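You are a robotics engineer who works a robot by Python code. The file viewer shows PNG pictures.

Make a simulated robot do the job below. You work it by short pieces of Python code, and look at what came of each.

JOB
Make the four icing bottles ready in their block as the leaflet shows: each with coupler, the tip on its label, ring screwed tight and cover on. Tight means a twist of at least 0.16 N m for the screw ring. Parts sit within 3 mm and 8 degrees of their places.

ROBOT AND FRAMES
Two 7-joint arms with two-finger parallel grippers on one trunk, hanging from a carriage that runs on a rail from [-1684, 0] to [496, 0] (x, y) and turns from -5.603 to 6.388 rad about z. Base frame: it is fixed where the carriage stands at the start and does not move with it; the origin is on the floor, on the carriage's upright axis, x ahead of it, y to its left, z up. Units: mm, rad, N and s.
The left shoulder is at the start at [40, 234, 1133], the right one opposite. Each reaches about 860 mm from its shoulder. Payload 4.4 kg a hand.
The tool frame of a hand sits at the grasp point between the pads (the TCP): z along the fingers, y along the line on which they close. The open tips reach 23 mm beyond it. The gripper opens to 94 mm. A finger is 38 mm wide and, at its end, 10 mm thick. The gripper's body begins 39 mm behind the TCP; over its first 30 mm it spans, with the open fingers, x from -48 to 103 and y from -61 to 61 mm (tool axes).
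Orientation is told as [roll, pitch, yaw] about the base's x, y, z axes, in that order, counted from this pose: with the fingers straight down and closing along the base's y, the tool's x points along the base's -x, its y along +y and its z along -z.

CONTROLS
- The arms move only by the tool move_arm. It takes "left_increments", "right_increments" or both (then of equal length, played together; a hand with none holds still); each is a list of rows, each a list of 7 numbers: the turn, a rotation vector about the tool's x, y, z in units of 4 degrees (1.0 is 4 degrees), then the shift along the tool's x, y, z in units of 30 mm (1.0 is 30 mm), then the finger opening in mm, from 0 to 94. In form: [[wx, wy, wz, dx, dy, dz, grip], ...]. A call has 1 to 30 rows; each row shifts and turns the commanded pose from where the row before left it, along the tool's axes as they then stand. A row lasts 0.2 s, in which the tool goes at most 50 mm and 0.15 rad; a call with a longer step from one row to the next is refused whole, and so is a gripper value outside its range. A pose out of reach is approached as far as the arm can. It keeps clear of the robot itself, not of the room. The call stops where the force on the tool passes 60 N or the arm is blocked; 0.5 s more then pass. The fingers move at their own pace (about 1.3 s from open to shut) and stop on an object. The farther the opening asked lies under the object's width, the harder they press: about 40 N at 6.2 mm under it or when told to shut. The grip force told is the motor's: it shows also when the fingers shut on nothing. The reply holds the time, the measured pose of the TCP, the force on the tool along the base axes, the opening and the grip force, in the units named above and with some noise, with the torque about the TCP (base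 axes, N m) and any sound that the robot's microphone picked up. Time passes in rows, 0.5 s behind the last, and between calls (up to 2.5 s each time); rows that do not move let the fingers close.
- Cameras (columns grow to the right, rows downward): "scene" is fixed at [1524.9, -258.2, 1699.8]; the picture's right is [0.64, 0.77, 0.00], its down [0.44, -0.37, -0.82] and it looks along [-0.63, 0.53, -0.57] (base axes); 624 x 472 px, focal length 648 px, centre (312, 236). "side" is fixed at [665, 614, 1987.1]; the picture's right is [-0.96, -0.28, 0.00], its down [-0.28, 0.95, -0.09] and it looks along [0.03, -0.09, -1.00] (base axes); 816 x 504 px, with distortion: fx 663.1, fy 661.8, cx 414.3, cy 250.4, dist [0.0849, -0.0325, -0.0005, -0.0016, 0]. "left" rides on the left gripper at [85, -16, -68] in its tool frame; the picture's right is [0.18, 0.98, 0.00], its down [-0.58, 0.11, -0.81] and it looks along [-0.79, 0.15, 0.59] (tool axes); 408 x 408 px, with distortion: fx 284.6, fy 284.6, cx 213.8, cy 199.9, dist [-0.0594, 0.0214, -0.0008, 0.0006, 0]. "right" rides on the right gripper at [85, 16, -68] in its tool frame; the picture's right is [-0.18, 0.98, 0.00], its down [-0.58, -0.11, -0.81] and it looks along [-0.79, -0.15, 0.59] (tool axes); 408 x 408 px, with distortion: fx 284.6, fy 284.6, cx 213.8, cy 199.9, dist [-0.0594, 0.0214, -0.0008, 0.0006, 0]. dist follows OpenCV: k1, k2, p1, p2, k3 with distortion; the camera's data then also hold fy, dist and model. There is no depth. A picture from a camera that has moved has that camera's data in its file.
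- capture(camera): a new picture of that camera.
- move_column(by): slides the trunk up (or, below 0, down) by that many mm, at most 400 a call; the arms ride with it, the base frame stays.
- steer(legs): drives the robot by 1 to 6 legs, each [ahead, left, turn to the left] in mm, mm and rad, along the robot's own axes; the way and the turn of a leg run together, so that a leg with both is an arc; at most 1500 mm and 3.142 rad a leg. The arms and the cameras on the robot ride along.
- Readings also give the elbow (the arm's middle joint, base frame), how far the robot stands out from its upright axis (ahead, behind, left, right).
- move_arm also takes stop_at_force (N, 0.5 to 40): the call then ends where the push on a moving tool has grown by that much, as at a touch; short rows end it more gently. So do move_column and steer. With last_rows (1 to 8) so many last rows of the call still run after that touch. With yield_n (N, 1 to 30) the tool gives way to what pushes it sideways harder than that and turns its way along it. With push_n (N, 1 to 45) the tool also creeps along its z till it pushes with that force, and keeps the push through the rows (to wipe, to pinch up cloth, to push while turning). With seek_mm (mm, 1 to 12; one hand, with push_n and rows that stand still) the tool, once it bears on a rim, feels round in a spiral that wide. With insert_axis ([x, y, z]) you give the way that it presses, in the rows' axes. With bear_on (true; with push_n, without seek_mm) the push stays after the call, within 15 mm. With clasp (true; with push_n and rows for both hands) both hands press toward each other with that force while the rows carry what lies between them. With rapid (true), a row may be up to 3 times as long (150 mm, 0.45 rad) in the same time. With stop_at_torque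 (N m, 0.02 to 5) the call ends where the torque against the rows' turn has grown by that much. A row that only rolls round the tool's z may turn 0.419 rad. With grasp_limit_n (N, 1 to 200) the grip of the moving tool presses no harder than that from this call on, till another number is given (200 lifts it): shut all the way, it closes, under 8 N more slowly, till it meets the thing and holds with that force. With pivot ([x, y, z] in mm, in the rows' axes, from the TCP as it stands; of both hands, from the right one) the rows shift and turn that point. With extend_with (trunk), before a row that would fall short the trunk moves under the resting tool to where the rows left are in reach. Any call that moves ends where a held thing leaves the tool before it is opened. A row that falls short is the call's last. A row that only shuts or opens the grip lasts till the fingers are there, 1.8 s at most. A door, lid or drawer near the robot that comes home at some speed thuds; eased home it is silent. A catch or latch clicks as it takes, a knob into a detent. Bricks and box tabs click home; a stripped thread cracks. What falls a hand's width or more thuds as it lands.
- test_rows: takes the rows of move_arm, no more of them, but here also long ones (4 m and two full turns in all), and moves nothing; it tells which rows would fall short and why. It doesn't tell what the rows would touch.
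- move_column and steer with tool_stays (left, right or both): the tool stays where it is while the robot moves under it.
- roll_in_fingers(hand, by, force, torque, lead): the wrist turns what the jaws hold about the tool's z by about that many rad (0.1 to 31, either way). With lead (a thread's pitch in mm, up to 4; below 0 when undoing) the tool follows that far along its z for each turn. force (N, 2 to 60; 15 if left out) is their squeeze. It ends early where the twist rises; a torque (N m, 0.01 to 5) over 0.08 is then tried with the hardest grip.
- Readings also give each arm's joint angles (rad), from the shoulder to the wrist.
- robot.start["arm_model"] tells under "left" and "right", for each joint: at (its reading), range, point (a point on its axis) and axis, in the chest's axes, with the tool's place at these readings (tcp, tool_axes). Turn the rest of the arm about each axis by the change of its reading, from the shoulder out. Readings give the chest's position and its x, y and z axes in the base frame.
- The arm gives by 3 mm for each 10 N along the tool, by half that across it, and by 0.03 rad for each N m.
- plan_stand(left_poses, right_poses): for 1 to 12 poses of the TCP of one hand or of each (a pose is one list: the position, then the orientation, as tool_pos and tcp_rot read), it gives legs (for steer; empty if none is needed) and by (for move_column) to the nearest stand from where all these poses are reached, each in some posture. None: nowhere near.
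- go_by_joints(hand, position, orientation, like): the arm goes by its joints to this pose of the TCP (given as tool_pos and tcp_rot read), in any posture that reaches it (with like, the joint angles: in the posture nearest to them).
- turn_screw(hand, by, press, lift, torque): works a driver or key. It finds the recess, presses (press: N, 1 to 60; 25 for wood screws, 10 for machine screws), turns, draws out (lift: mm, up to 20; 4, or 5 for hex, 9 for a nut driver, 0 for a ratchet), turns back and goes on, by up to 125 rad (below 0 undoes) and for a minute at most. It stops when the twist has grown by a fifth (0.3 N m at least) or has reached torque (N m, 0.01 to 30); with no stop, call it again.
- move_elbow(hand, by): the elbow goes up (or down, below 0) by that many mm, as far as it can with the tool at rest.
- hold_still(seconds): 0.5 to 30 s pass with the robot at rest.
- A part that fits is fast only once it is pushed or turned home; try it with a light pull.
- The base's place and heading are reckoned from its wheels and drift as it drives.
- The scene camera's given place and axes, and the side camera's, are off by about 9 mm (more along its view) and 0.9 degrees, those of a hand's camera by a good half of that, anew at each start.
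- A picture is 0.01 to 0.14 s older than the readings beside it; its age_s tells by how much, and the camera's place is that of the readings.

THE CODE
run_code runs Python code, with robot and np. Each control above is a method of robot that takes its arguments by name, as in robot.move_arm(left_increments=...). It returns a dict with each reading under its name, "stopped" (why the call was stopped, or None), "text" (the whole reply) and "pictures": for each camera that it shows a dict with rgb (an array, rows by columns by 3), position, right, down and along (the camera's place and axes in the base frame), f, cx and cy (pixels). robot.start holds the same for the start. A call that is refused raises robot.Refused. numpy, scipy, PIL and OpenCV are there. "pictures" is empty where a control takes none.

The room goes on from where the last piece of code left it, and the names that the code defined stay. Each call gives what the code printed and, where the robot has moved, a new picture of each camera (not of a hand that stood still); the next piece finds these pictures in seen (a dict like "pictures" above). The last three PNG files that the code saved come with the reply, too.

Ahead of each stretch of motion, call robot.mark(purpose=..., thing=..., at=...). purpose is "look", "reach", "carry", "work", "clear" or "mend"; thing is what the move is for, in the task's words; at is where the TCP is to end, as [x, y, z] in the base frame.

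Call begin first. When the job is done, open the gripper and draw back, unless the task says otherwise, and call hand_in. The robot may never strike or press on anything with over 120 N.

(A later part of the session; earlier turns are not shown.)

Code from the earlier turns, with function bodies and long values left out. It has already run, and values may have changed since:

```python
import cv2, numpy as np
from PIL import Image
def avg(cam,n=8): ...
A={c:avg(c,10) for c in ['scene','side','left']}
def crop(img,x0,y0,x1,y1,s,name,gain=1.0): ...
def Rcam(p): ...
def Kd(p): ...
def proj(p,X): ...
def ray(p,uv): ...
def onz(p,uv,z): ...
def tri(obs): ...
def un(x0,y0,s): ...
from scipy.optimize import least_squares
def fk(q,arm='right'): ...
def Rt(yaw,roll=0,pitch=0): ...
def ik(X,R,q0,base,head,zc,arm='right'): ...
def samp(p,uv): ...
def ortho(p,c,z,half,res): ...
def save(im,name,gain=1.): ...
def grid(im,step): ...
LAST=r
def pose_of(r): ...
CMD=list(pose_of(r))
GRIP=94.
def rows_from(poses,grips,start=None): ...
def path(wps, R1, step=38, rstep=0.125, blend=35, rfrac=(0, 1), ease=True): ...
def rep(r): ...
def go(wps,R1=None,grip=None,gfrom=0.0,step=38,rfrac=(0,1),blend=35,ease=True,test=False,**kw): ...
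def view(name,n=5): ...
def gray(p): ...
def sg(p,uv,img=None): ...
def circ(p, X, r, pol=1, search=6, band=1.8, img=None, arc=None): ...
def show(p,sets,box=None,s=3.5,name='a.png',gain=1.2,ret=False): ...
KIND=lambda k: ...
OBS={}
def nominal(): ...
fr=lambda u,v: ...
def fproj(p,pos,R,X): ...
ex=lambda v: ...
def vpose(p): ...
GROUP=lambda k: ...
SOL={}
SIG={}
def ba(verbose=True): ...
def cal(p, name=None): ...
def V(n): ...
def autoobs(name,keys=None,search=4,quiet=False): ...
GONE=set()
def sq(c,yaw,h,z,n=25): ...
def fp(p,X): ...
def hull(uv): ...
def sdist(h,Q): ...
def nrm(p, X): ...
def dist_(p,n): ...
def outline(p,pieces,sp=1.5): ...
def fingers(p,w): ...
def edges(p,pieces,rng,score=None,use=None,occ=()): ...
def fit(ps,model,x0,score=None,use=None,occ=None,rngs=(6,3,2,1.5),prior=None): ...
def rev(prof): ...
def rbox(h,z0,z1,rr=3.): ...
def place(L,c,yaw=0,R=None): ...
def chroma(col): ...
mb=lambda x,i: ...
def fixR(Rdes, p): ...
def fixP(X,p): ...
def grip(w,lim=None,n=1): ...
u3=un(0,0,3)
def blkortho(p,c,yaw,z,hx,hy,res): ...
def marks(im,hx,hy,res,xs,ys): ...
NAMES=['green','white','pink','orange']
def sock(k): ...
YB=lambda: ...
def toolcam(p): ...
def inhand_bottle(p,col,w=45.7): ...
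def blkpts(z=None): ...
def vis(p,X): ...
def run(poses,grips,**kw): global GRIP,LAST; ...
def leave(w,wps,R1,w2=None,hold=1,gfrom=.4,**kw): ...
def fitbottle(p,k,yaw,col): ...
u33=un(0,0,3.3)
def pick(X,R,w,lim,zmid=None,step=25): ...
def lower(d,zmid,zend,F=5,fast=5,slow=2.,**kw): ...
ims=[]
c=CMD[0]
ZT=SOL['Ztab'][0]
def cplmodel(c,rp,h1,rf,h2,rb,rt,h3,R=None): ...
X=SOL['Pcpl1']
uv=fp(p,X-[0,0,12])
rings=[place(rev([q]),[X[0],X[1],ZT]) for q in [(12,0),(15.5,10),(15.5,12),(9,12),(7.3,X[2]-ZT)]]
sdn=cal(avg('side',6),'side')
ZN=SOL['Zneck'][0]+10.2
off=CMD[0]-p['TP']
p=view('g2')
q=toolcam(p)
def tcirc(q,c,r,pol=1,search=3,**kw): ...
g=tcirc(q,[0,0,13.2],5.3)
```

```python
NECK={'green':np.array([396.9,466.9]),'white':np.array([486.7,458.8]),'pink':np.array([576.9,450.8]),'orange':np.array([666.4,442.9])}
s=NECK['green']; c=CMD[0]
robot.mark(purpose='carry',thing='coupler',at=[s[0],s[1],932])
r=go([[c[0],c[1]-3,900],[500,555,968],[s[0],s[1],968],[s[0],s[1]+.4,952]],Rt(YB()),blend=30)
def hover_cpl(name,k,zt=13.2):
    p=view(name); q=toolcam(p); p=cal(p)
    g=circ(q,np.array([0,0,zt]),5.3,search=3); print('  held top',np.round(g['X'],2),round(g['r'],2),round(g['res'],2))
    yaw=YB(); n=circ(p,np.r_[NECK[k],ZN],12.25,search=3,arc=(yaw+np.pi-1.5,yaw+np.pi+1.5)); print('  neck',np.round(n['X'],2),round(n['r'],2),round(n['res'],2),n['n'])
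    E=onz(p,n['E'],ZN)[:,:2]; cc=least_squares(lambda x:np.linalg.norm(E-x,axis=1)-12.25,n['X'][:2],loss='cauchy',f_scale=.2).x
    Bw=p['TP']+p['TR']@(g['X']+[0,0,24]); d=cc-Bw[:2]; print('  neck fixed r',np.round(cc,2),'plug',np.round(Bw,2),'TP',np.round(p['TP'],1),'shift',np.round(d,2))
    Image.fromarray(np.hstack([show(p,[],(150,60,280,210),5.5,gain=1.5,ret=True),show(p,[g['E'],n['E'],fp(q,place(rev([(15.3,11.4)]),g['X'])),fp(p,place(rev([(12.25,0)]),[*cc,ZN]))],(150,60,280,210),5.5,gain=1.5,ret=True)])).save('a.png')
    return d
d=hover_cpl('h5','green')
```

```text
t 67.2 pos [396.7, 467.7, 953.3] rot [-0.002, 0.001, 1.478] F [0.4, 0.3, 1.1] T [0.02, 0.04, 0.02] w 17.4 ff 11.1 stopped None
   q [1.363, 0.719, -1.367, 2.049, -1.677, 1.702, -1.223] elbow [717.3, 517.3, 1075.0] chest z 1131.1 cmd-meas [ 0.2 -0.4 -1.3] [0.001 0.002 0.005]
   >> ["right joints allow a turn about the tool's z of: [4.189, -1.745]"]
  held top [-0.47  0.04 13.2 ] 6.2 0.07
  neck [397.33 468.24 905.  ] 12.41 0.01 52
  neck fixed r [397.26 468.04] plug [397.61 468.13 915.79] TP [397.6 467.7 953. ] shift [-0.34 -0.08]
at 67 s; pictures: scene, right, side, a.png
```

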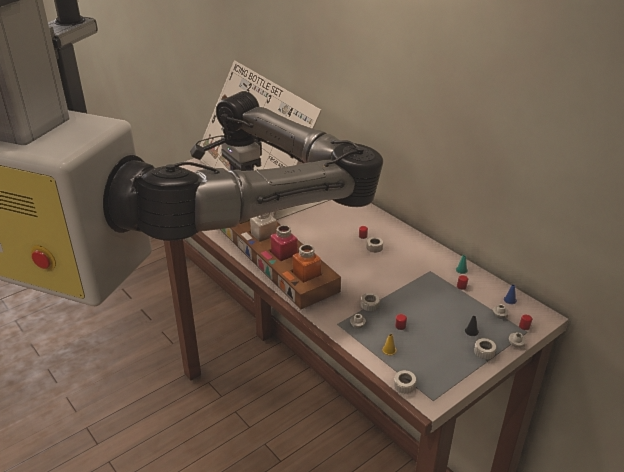

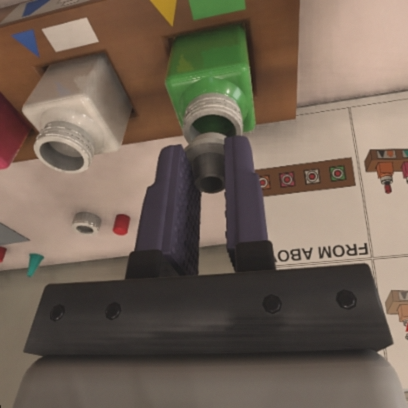

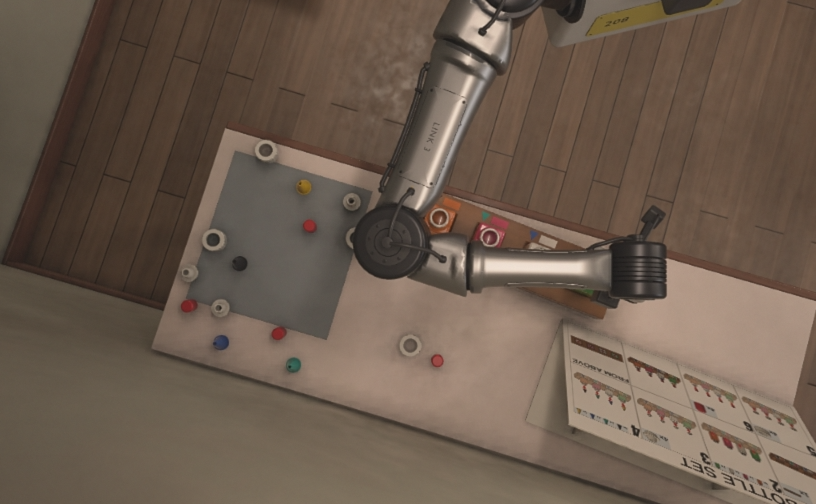

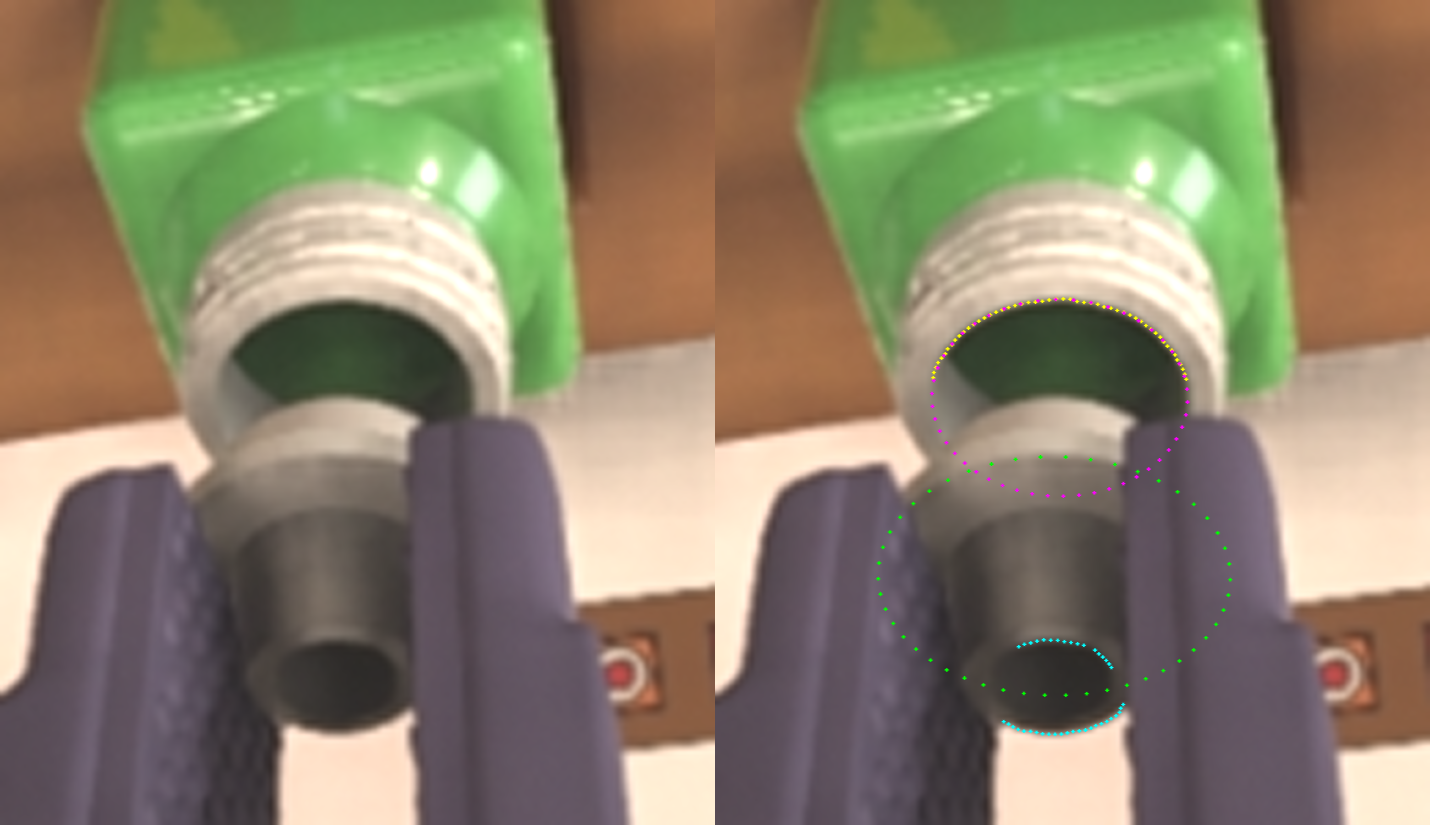

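```python
r=lower([-.3,.5],936,927,F=6,fast=4,slow=1.5)
p=view('i5'); show(p,[],(150,60,280,210),6,gain=1.5)
```

```text
t 69.7 pos [397.3, 467.6, 933.7] rot [-0.001, 0.002, 1.479] F [0.0, -0.5, 0.4] T [0.01, -0.01, 0.0] w 17.4 ff 12.1 stopped stopped in row 10 (right hand): the force on the tool changed by as much as was asked; the commanded pose now lies on the row's line, as far along as the tool got
   q [1.332, 0.719, -1.384, 2.042, -1.716, 1.676, -1.232] elbow [719.1, 519.2, 1064.9] chest z 1131.0 cmd-meas [-0.8  0.3  0. ] [0.002 0.    0.003]
   >> ["right joints allow a turn about the tool's z of: [4.189, -1.745]", "stopped in row 10 (right hand): the force on the tool changed by as much as was asked; the commanded pose now lies on the row's line, as far along as the tool got"]
at 70 s; pictures: scene, right, side, a.png
```

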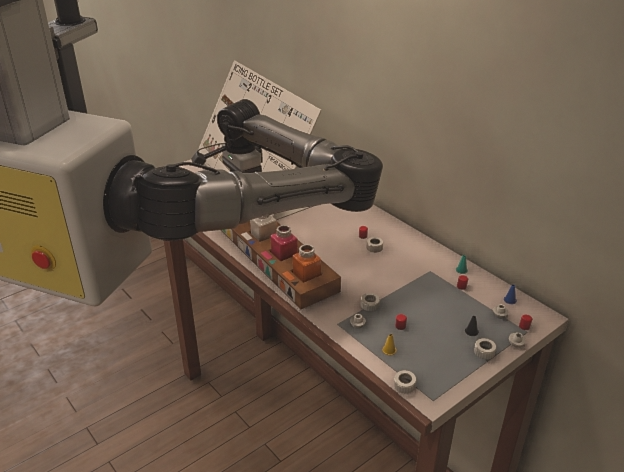

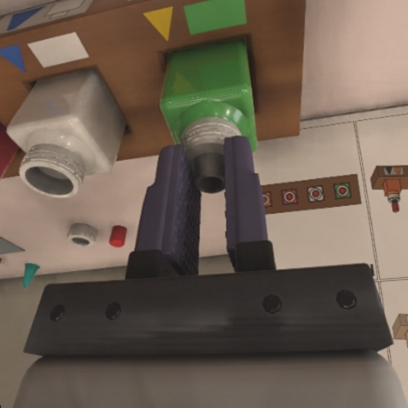

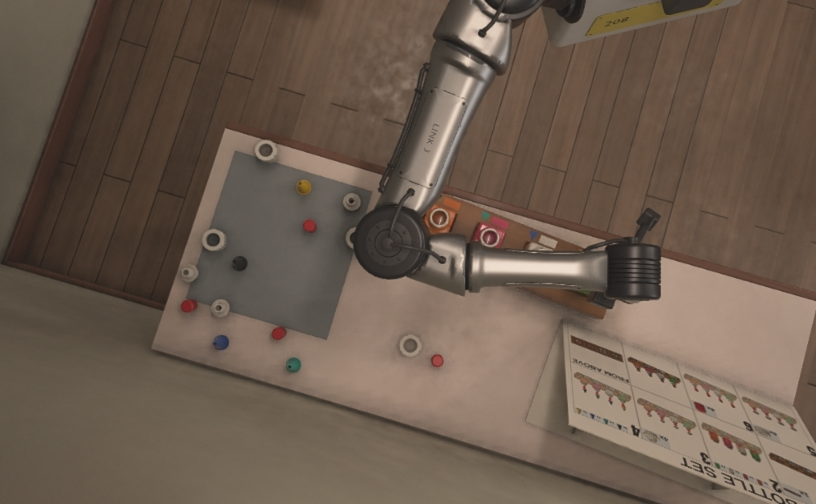

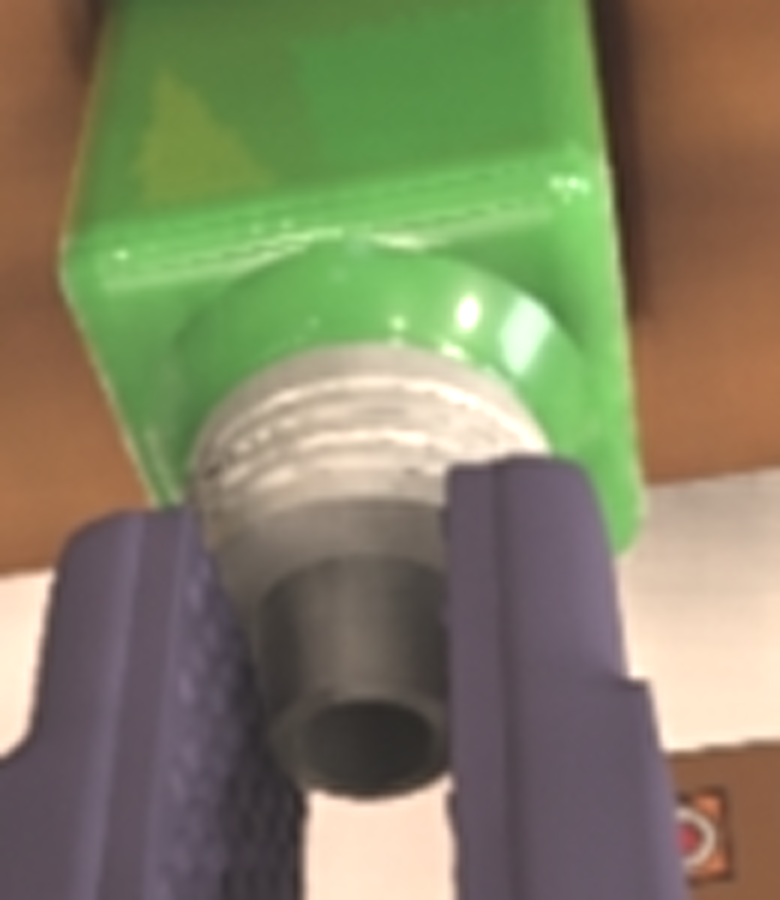

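```python
robot.mark(purpose='work',thing='coupler',at=[397,467.5,932])
def press(F,n=4,**kw):
    global LAST
    r=robot.move_arm(right_increments=[[0,0,0,0,0,0,GRIP]]*n,push_n=F,**kw); LAST=r
    rep(r); CMD[0]=np.array([CMD[0][0],CMD[0][1],r['right_tool_pos'][2]]); return r
r=press(12)
p=view('i5b'); show(p,[],(150,60,280,210),6,gain=1.5)
```

```text
t 70.6 pos [397.3, 467.8, 933.6] rot [0.001, 0.004, 1.483] F [-0.3, -4.0, 12.2] T [-0.07, -0.01, -0.01] w 17.4 ff 11.2 stopped None
   q [1.33, 0.721, -1.382, 2.044, -1.716, 1.674, -1.236] elbow [718.7, 519.0, 1063.0] chest z 1131.1 cmd-meas [-0.8  0.1  0.1] [ 0.004 -0.002 -0.001]
   >> ["right joints allow a turn about the tool's z of: [4.189, -1.745]"]
at 71 s; pictures: scene, side, a.png
```

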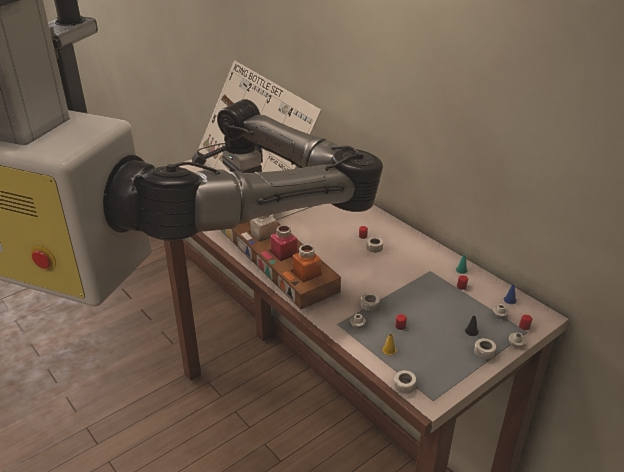

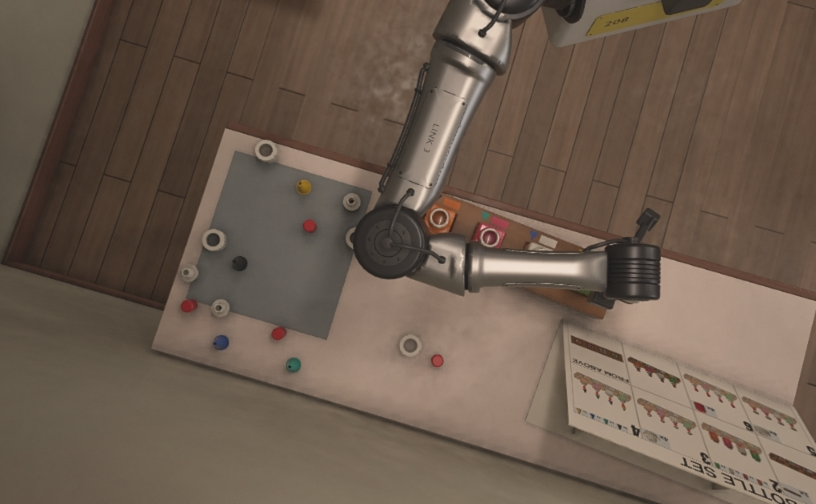

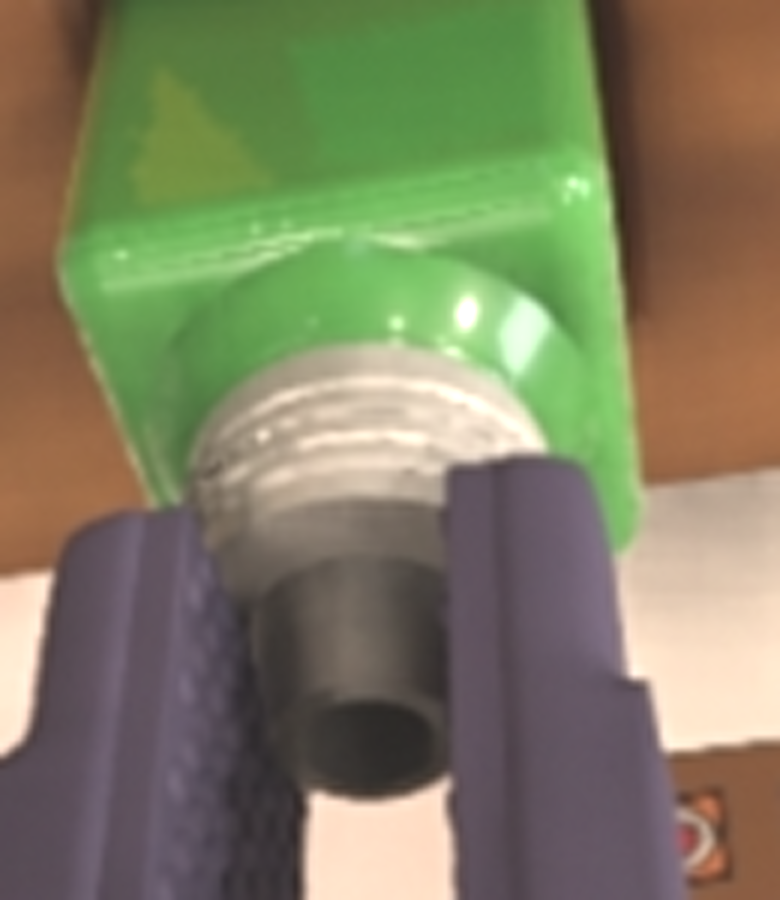

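```python
robot.mark(purpose='clear',thing='coupler',at=[397,467,965])
r=grip(34)
def to_part(k,yaw,zh,w,ztop=968,zend=None,via=None,thing='coupler',zg=836.6,R=None):
    X=SOL['P'+k]; c=CMD[0]; robot.mark(purpose='reach',thing=thing,at=[float(X[0]),float(X[1]),zg])
    wps=[[c[0],c[1],ztop]]+(via or [])+[[X[0],X[1],zend or zh+50],[X[0],X[1],zh]]
    R=Rt(yaw) if R is None else R
    t=go(wps,R,rfrac=(.1,.9),blend=30,test=True)
    if not t.startswith('every'): print(t); raise SystemExit
    return go(wps,R,grip=w,gfrom=.25,rfrac=(.1,.9),blend=30)
r=to_part('cpl2',YB(),870,36,via=[[720,450,965]])
p=view('v8'); E=autoobs('v8'); ba(False); p=V('v8'); print(SOL['Pcpl2'],p['TP'],CMD[0],SOL['Ztab']); show(p,E,(0,0,408,280),3)
scn=cal(avg('scene',4),'scene'); uv=fp(scn,np.r_[NECK['white'],900]); show(scn,[],(uv[0]-45,uv[1]-40,uv[0]+55,uv[1]+50),9,'b.png',1.4)
```

```text
t 71.8 pos [397.3, 467.6, 933.7] rot [0.001, 0.004, 1.481] F [-0.3, -0.3, -0.1] T [-0.01, 0.0, 0.03] w 34.0 ff 0.0 stopped None
   q [1.33, 0.719, -1.382, 2.042, -1.716, 1.677, -1.232] elbow [718.1, 517.0, 1066.0] chest z 1131.1 cmd-meas [-0.8  0.3 -0.1] [ 0.004 -0.002  0.001]
   >> ["right joints allow a turn about the tool's z of: [4.189, -1.745]"]
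t 75.0 pos [824.7, 445.8, 864.2] rot [-0.004, 0.0, 1.483] F [0.9, -0.1, -0.2] T [0.03, 0.01, -0.03] w 35.8 ff 0.1 stopped None
   q [1.136, 1.951, -1.634, 2.29, -1.772, 1.119, -2.154] elbow [1034.6, 239.4, 1173.9] chest z 1130.6 cmd-meas [0.8 0.9 5.8] [ 0.     0.004 -0.   ]
   >> ["right joints allow a turn about the tool's z of: [5.236, -0.873]"]
  cpl2 ok d [-0.5  0.6] r 5.35 res 0.09 62
  ring2 BAD d [-0.3  1. ] r 12.49 res 0.09 24
[825.16343205 446.76036738 824.15443061] [825.35101021 445.79037114 864.68449874] [825.4983021  446.68499223 870.        ] [799.20324712]
at 75 s; pictures: scene, right, side, a.png, b.png
```

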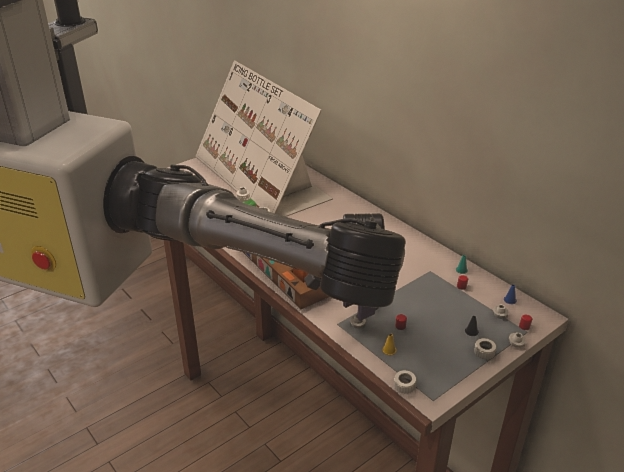

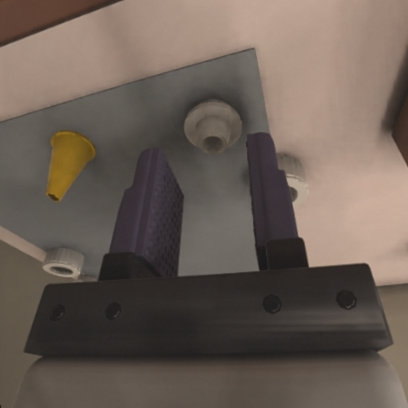

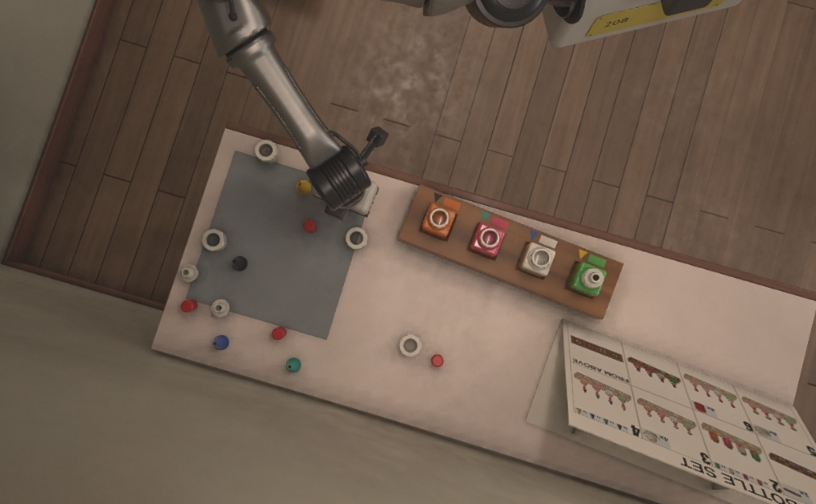

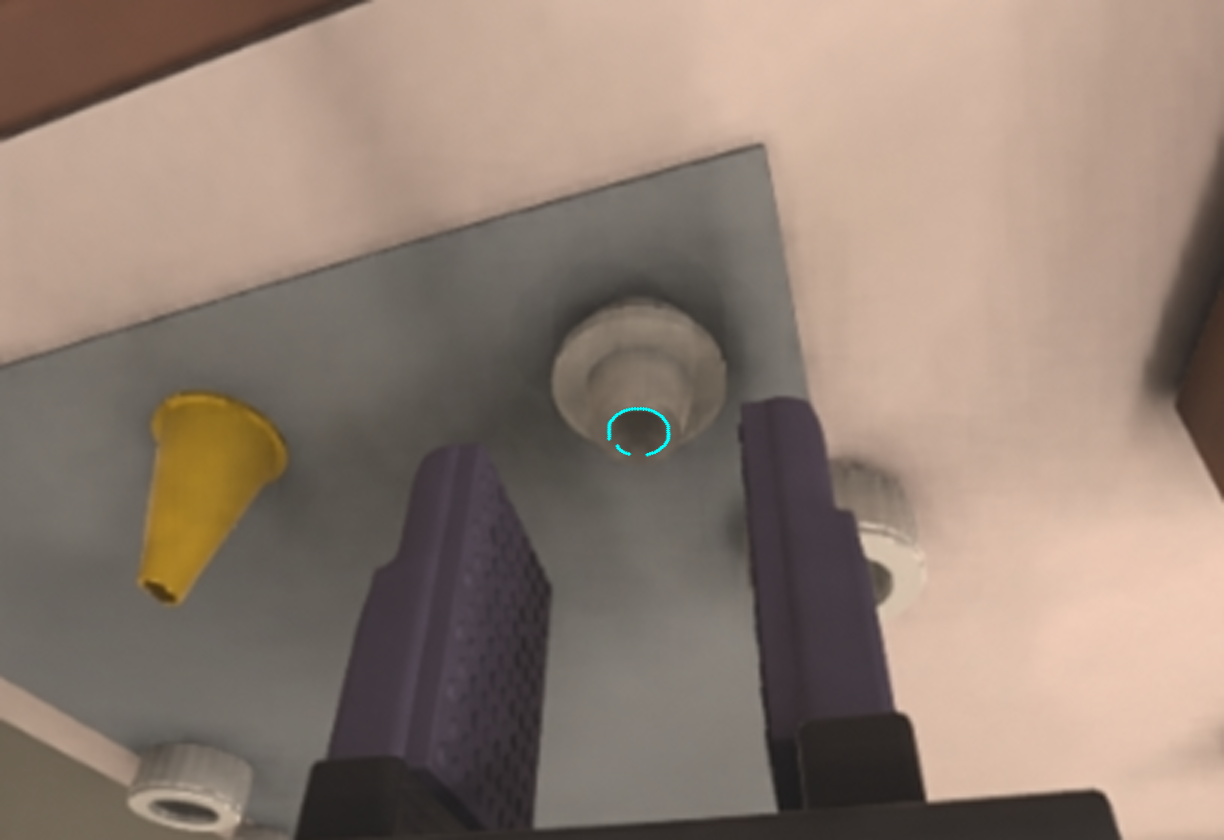

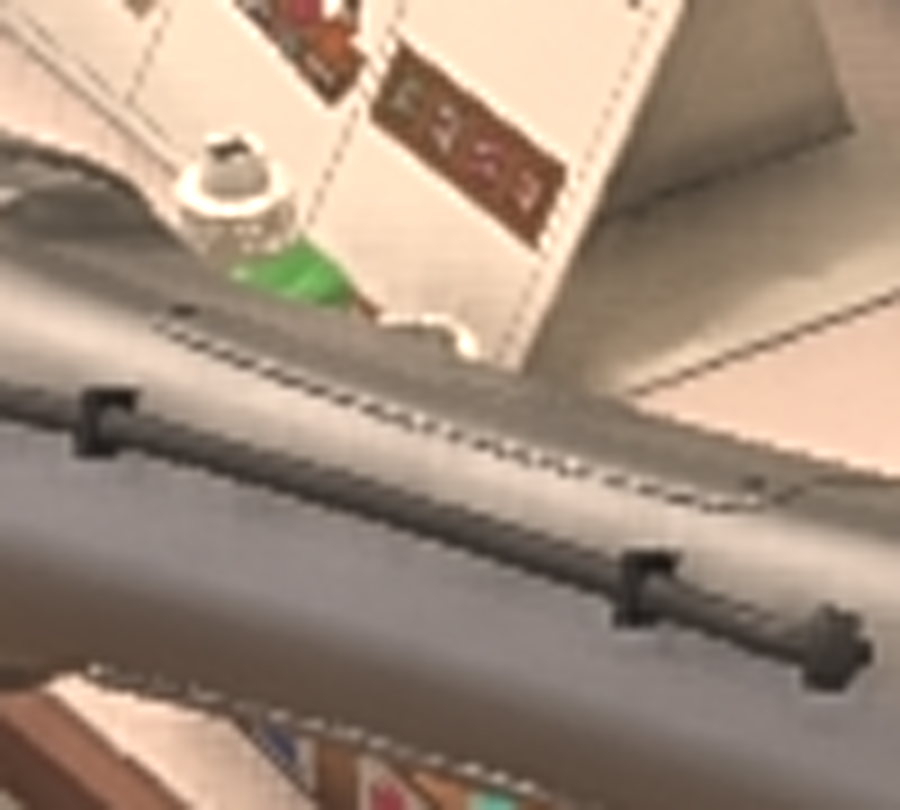

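```python
CMD[0][2]=864.6
OBS['v8','matFL']=u3(764,144); OBS['v8','yellow']=u3(161,590)
def pick_cpl(k,p,yaw,R=None):
    X=SOL['P'+k]; off=CMD[0]-p['TP']; print(' off',off)
    r=pick([X[0]+off[0],X[1]+off[1],X[2]+13.2+off[2]],Rt(yaw) if R is None else R,34,14,step=14); GONE.add(k)
    assert 15<r['right_grip_width']<20
    return r
def held_cpl(name):
    p=view(name); q=toolcam(p); g=circ(q,np.array([0,0,13.2]),5.3,search=2.5); print('  held',np.round(g['X'],2),round(g['r'],2),g['n']); return g
r=pick_cpl('cpl2',p,YB()); gh=held_cpl('g3')
s=NECK['white']; c=CMD[0]
robot.mark(purpose='carry',thing='coupler',at=[s[0],s[1],933])
r=go([[c[0]-5,c[1],965],[s[0],s[1],970],[s[0],s[1]+.4,952]],Rt(YB()),blend=40)
def hover_cpl(name,k,gh):
    p=view(name); q=toolcam(p); p=cal(p)
    yaw=YB(); n=circ(p,np.r_[NECK[k],ZN],12.25,search=3,arc=(yaw+np.pi-1.5,yaw+np.pi+1.5)); print('  neck',np.round(n['X'],2),round(n['r'],2),round(n['res'],2),n['n'])
    E=onz(p,n['E'],ZN)[:,:2]; cc=least_squares(lambda x:np.linalg.norm(E-x,axis=1)-12.25,n['X'][:2],loss='cauchy',f_scale=.2).x
    Bw=p['TP']+p['TR']@(gh['X']+[0,0,24]); d=cc-Bw[:2]; print('  neck fixed r',np.round(cc,2),'plug',np.round(Bw,2),'TP',np.round(p['TP'],1),'shift',np.round(d,2))
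    Image.fromarray(np.hstack([show(p,[],(150,60,280,210),5.5,gain=1.5,ret=True),show(p,[fp(q,place(rev([(5.3,0)]),gh['X'])),n['E'],fp(q,place(rev([(15.3,11.4)]),gh['X'])),fp(p,place(rev([(12.25,0)]),[*cc,ZN]))],(150,60,280,210),5.5,gain=1.5,ret=True)])).save('a.png')
    return d
d=hover_cpl('h6','white',gh); show(V('h6'),[],(270,40,408,190),6,'b.png',1.3)
```

```text
off [ 0.14729189  0.89462109 -0.08449874]
t 77.4 pos [824.6, 447.8, 838.0] rot [-0.004, 0.002, 1.483] F [1.2, -0.1, -0.5] T [0.01, -0.02, -0.02] w 17.5 ff 11.4 stopped None
   q [1.105, 1.908, -1.688, 2.257, -1.827, 1.051, -2.124] elbow [1028.6, 255.5, 1169.7] chest z 1130.5 cmd-meas [ 0.7 -0.1 -0.7] [ 0.002  0.004 -0.   ]
   >> ["right joints allow a turn about the tool's z of: [5.236, -0.873]"]
  held [ 0.76 -0.09 13.2 ] 5.31 70
t 80.5 pos [487.6, 460.2, 955.2] rot [-0.005, 0.0, 1.483] F [1.0, 0.2, 0.5] T [-0.01, 0.02, -0.01] w 17.4 ff 11.7 stopped None
   q [1.295, 0.967, -1.292, 2.253, -1.658, 1.712, -1.274] elbow [807.7, 493.4, 1073.5] chest z 1130.7 cmd-meas [-0.9 -1.  -3.2] [ 0.     0.005 -0.   ]
   >> ["right joints allow a turn about the tool's z of: [4.189, -1.745]"]
  neck [486.62 459.97 905.  ] 12.39 0.01 51
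  neck fixed r [486.57 459.81] plug [487.65 458.62 917.64] TP [487.4 459.5 954.8] shift [-1.08  1.19]
at 80 s; pictures: scene, right, side, a.png, b.png
```

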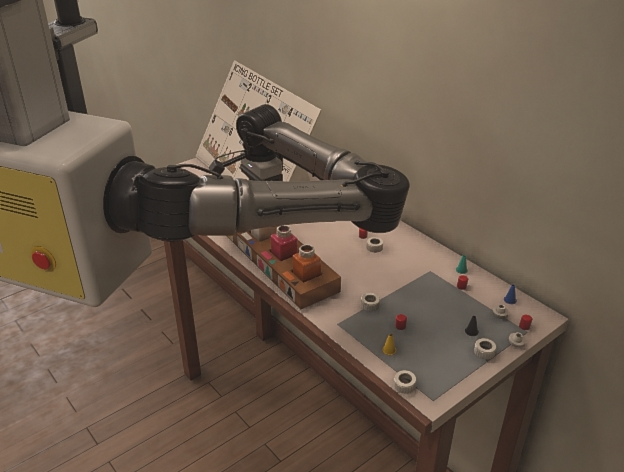

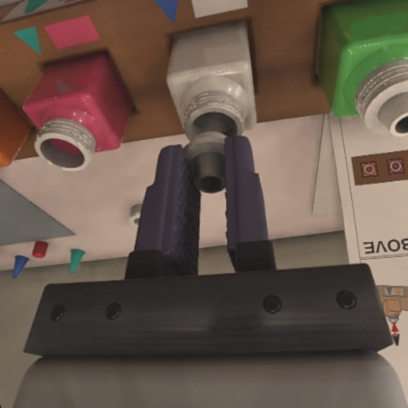

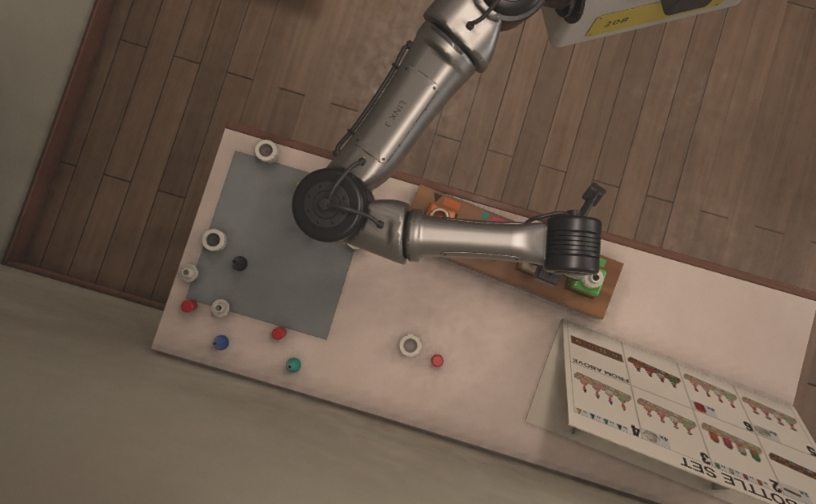

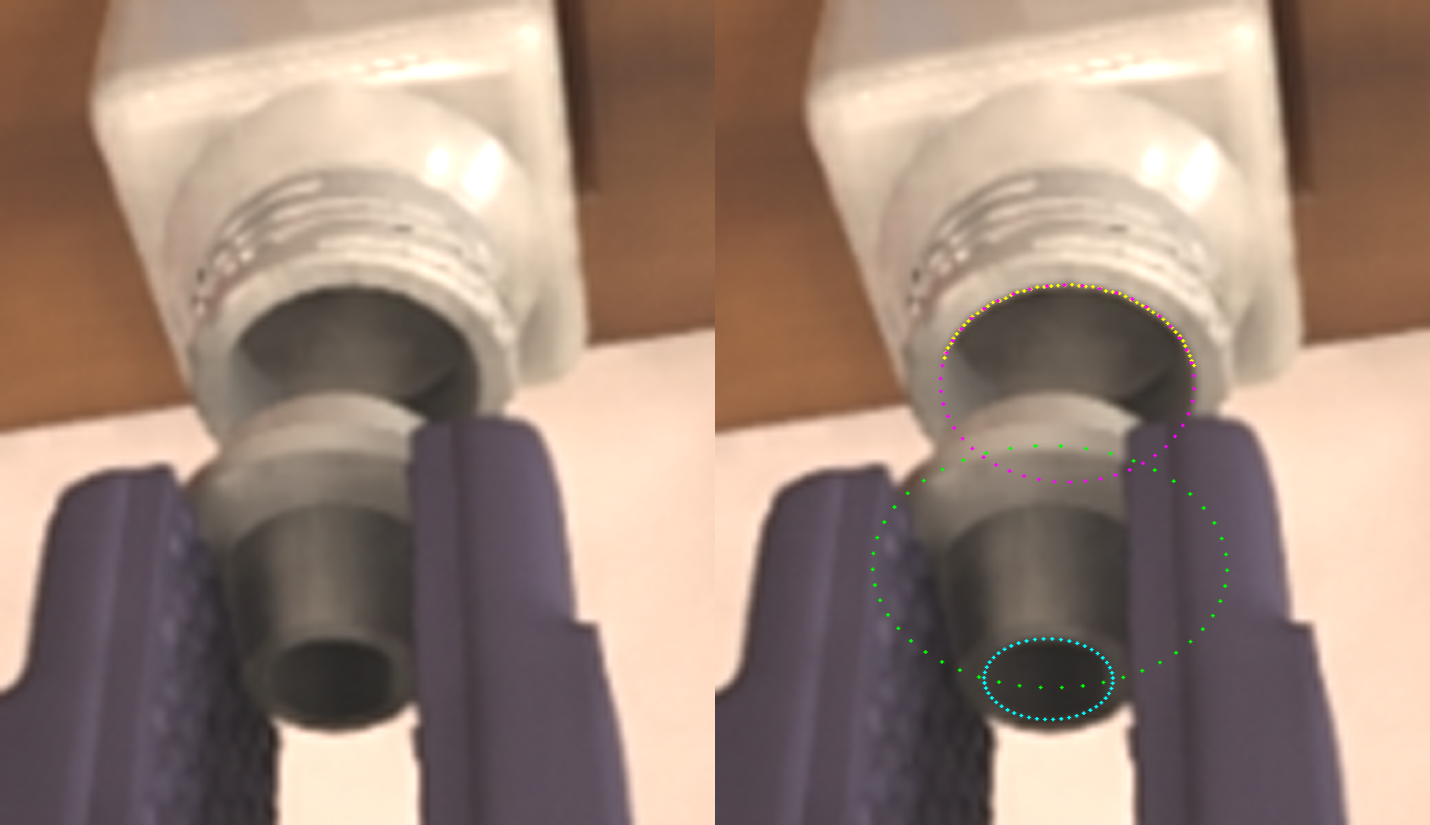

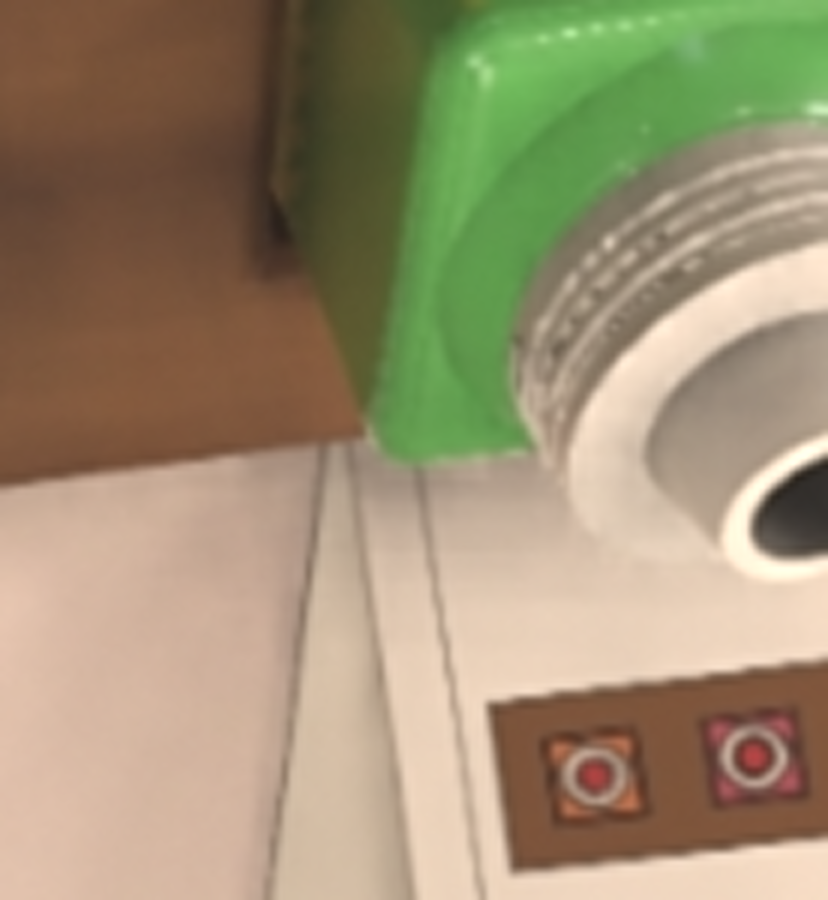

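```python
ZN=906.
CMD[0][2]=954.9
r=lower([-1.0,.5],937,928,F=9,fast=4,slow=1.5)
assert r['stopped'] and r['right_tool_pos'][2]<936
p=view('i6'); show(p,[],(150,60,280,210),5,'b.png',gain=1.5)
robot.mark(purpose='clear',thing='coupler',at=[487,459,965])
r=grip(34)
r=to_part('cpl3',1.05,872,36,via=[[600,510,965]],zend=925)
p=view('v9'); E=autoobs('v9'); ba(False); p=V('v9'); print(SOL['Pcpl3'],p['TP'],CMD[0],SOL['Ztab']); show(p,E,(0,0,408,280),3)
```

```text
t 83.1 pos [487.2, 459.3, 932.8] rot [-0.004, 0.002, 1.483] F [0.8, -0.5, 0.3] T [0.02, 0.04, -0.02] w 17.4 ff 11.5 stopped stopped in row 11 (right hand): the force on the tool changed by as much as was asked; the commanded pose now lies on the row's line, as far along as the tool got
   q [1.255, 0.967, -1.312, 2.246, -1.71, 1.681, -1.285] elbow [810.2, 494.7, 1063.9] chest z 1130.6 cmd-meas [-1.2  0.7  0. ] [ 0.002  0.003 -0.   ]
   >> ["right joints allow a turn about the tool's z of: [4.363, -1.745]", "stopped in row 11 (right hand): the force on the tool changed by as much as was asked; the commanded pose now lies on the row's line, as far along as the tool got"]
t 83.9 pos [487.2, 459.2, 932.7] rot [-0.004, 0.002, 1.483] F [0.1, 0.8, -0.3] T [0.01, -0.04, -0.02] w 34.5 ff 0.0 stopped None
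   q [1.255, 0.967, -1.312, 2.246, -1.71, 1.681, -1.285] elbow [810.2, 494.7, 1063.9] chest z 1130.7 cmd-meas [-1.2  0.8  0.1] [ 0.002  0.003 -0.   ]
   >> ["right joints allow a turn about the tool's z of: [4.363, -1.745]"]
t 88.0 pos [990.6, 694.1, 871.7] rot [-0.004, 0.0, 1.05] F [0.6, 0.7, -0.1] T [-0.03, -0.02, 0.02] w 36.5 ff 0.2 stopped None
   q [0.969, 1.513, -1.237, 1.049, -1.468, 1.323, -2.587] elbow [970.8, 376.5, 1109.1] chest z 1130.7 cmd-meas [-1.3 -0.7  0.3] [ 0.002  0.003 -0.   ]
   >> ["right joints allow a turn about the tool's z of: [5.585, -0.349]"]
  cpl3 ok d [0.5 0.1] r 5.4 res 0.01 72
  cpl4 BAD d [ 0.1 -0.1] r 4.56 res 0.3 72
[989.54354034 693.36049913 824.09461694] [990.83422175 693.57572207 871.76825958] [989.70560466 693.61102798 871.91      ] [799.52430638]
at 88 s; pictures: scene, right, side, b.png, a.png
```

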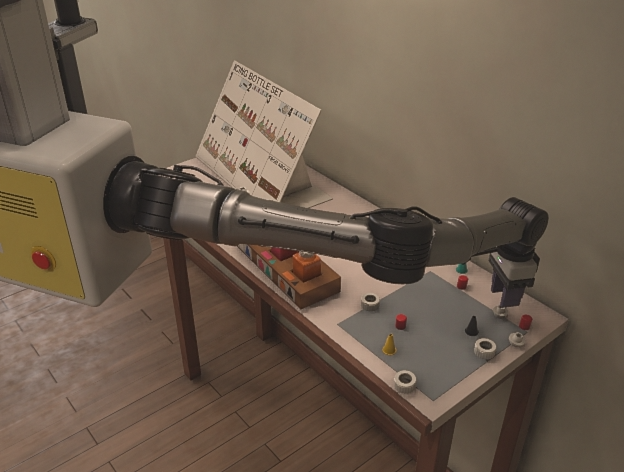

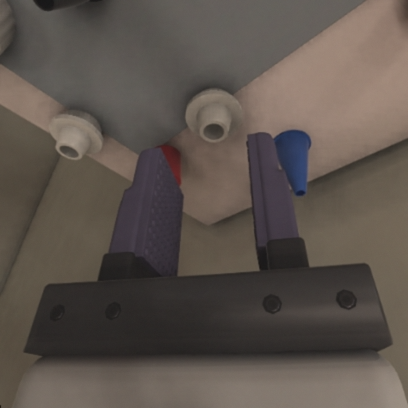

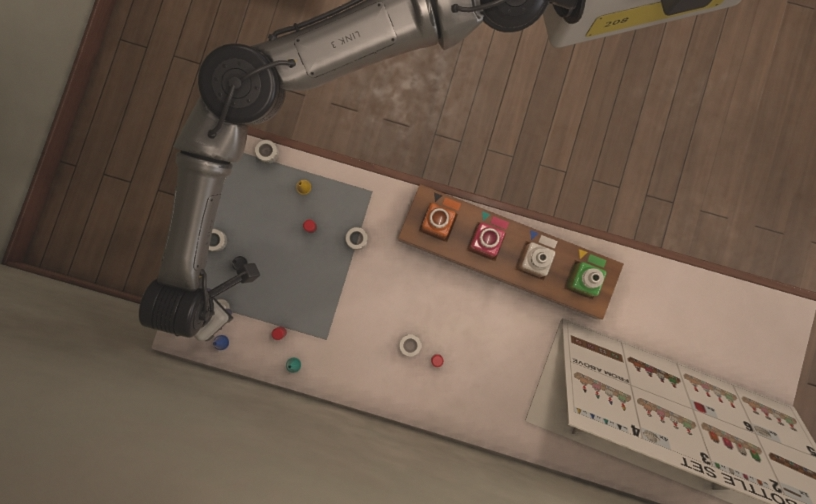

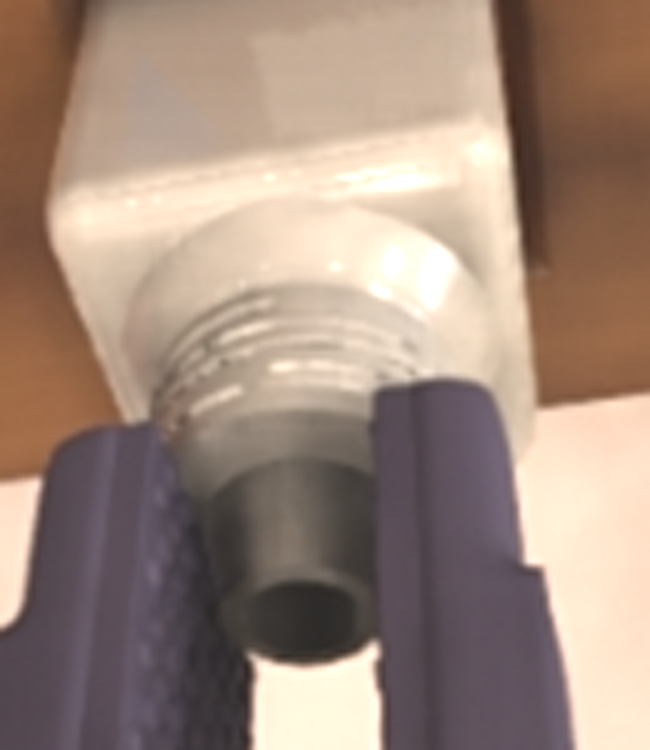

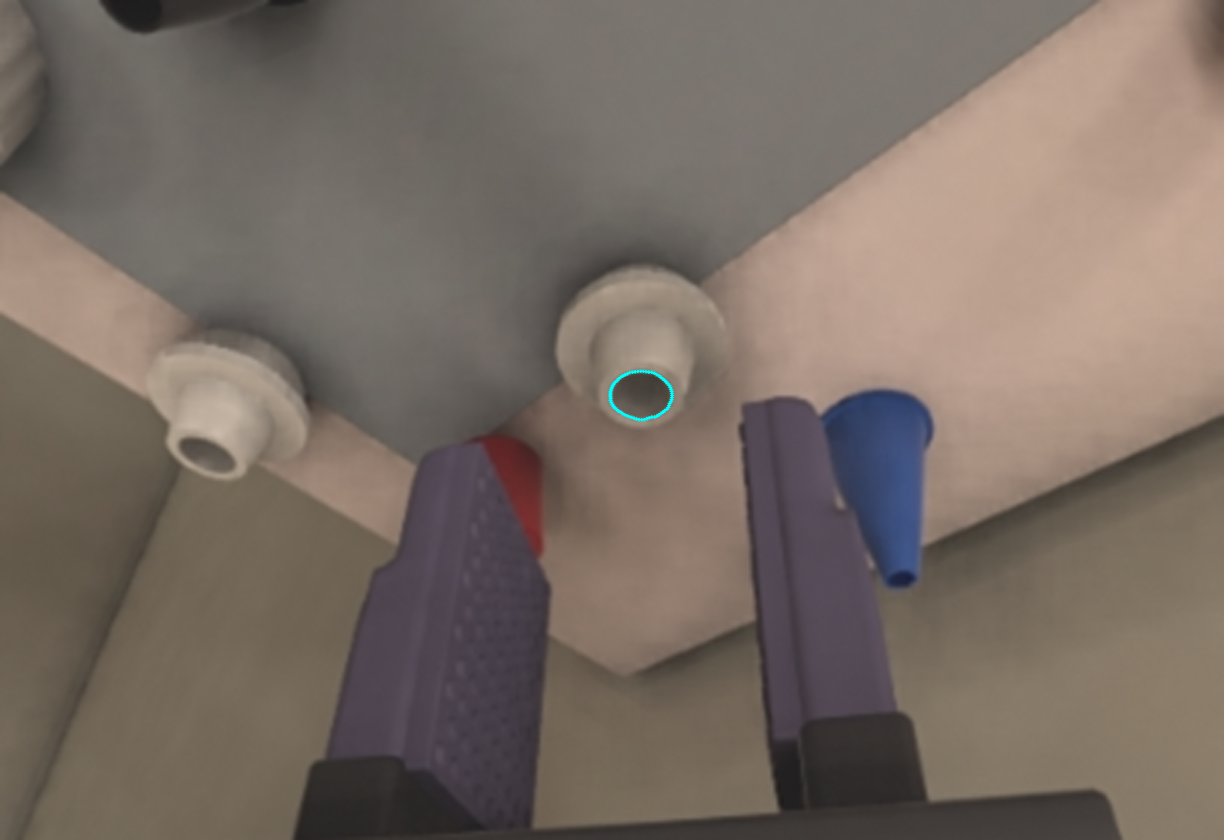

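```python
OBS['v9','blue']=u3(901,578); OBS['v9','tabBR']=u3(627,678); OBS['v9','cpl4']=u3(208,457); SIG['v9','cpl4']=.6
ba(False); p=V('v9')
# room corner (vertical line) from two views
def vline(p,uv):
    v=ray(p,uv).mean(0)[:2]; return p['position'][:2],v/np.linalg.norm(v)
(a1,d1),(a2,d2)=vline(V('v9'),[u3(178,480),u3(22,835)]),vline(V('v4'),[u33(732,740),u33(733,870)])
tt=np.linalg.solve(np.c_[d1,-d2],a2-a1); print('room corner',a1+tt[0]*d1)
sdA=cal(A['side'],'side'); print('wall at baseboard top',onz(sdA,[un(0,220,3)(490,272),un(0,220,3)(20,137)],90),'floor',onz(sdA,[un(0,220,3)(497,247)],0))
r=pick_cpl('cpl3',p,1.05); gh=held_cpl('g4')
s=NECK['pink']; c=CMD[0]
robot.mark(purpose='carry',thing='coupler',at=[s[0],s[1],933])
r=go([[c[0]-2,c[1]-3,920],[700,530,972],[s[0],s[1],972],[s[0],s[1]+.4,952]],Rt(YB()),blend=35,rfrac=(.1,.9))
d=hover_cpl('h7','pink',gh)
```

```text
room corner [691.49346202 570.60800985]
wall at baseboard top [[1336.34861693  798.76954314   90.        ]
 [1784.21431897  799.34647515   90.        ]] floor [[ 1.36951629e+03  7.82757277e+02 -2.27373675e-13]]
 off [-1.04126639  0.0586468   0.17255027]
t 90.9 pos [988.2, 693.4, 836.9] rot [-0.002, 0.0, 1.049] F [0.2, 0.0, 0.0] T [-0.04, 0.02, 0.03] w 17.4 ff 11.9 stopped None
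   q [0.913, 1.48, -1.264, 1.016, -1.431, 1.246, -2.601] elbow [965.6, 384.8, 1100.4] chest z 1130.7 cmd-meas [0.3 0.1 0.4] [0.001 0.002 0.001]
   >> ["right joints allow a turn about the tool's z of: [5.585, -0.349]"]
  held [ 0.26  0.08 13.2 ] 4.87 64
t 94.7 pos [578.3, 450.6, 952.1] rot [0.002, -0.001, 1.485] F [0.1, -0.2, -0.3] T [0.02, -0.04, 0.02] w 17.4 ff 11.7 stopped None
   q [1.103, 1.244, -1.101, 2.407, -1.653, 1.693, -1.414] elbow [903.9, 442.8, 1076.4] chest z 1130.3 cmd-meas [-1.4  0.6 -0.1] [-0.001 -0.002 -0.002]
   >> ["right joints allow a turn about the tool's z of: [4.363, -1.571]"]
  neck [577.14 449.87 906.  ] 12.25 0.01 52
  neck fixed r [577.14 449.87] plug [578.23 449.41 915.18] TP [578.4 449.6 952.4] shift [-1.09  0.46]
at 95 s; pictures: scene, right, side, a.png
```

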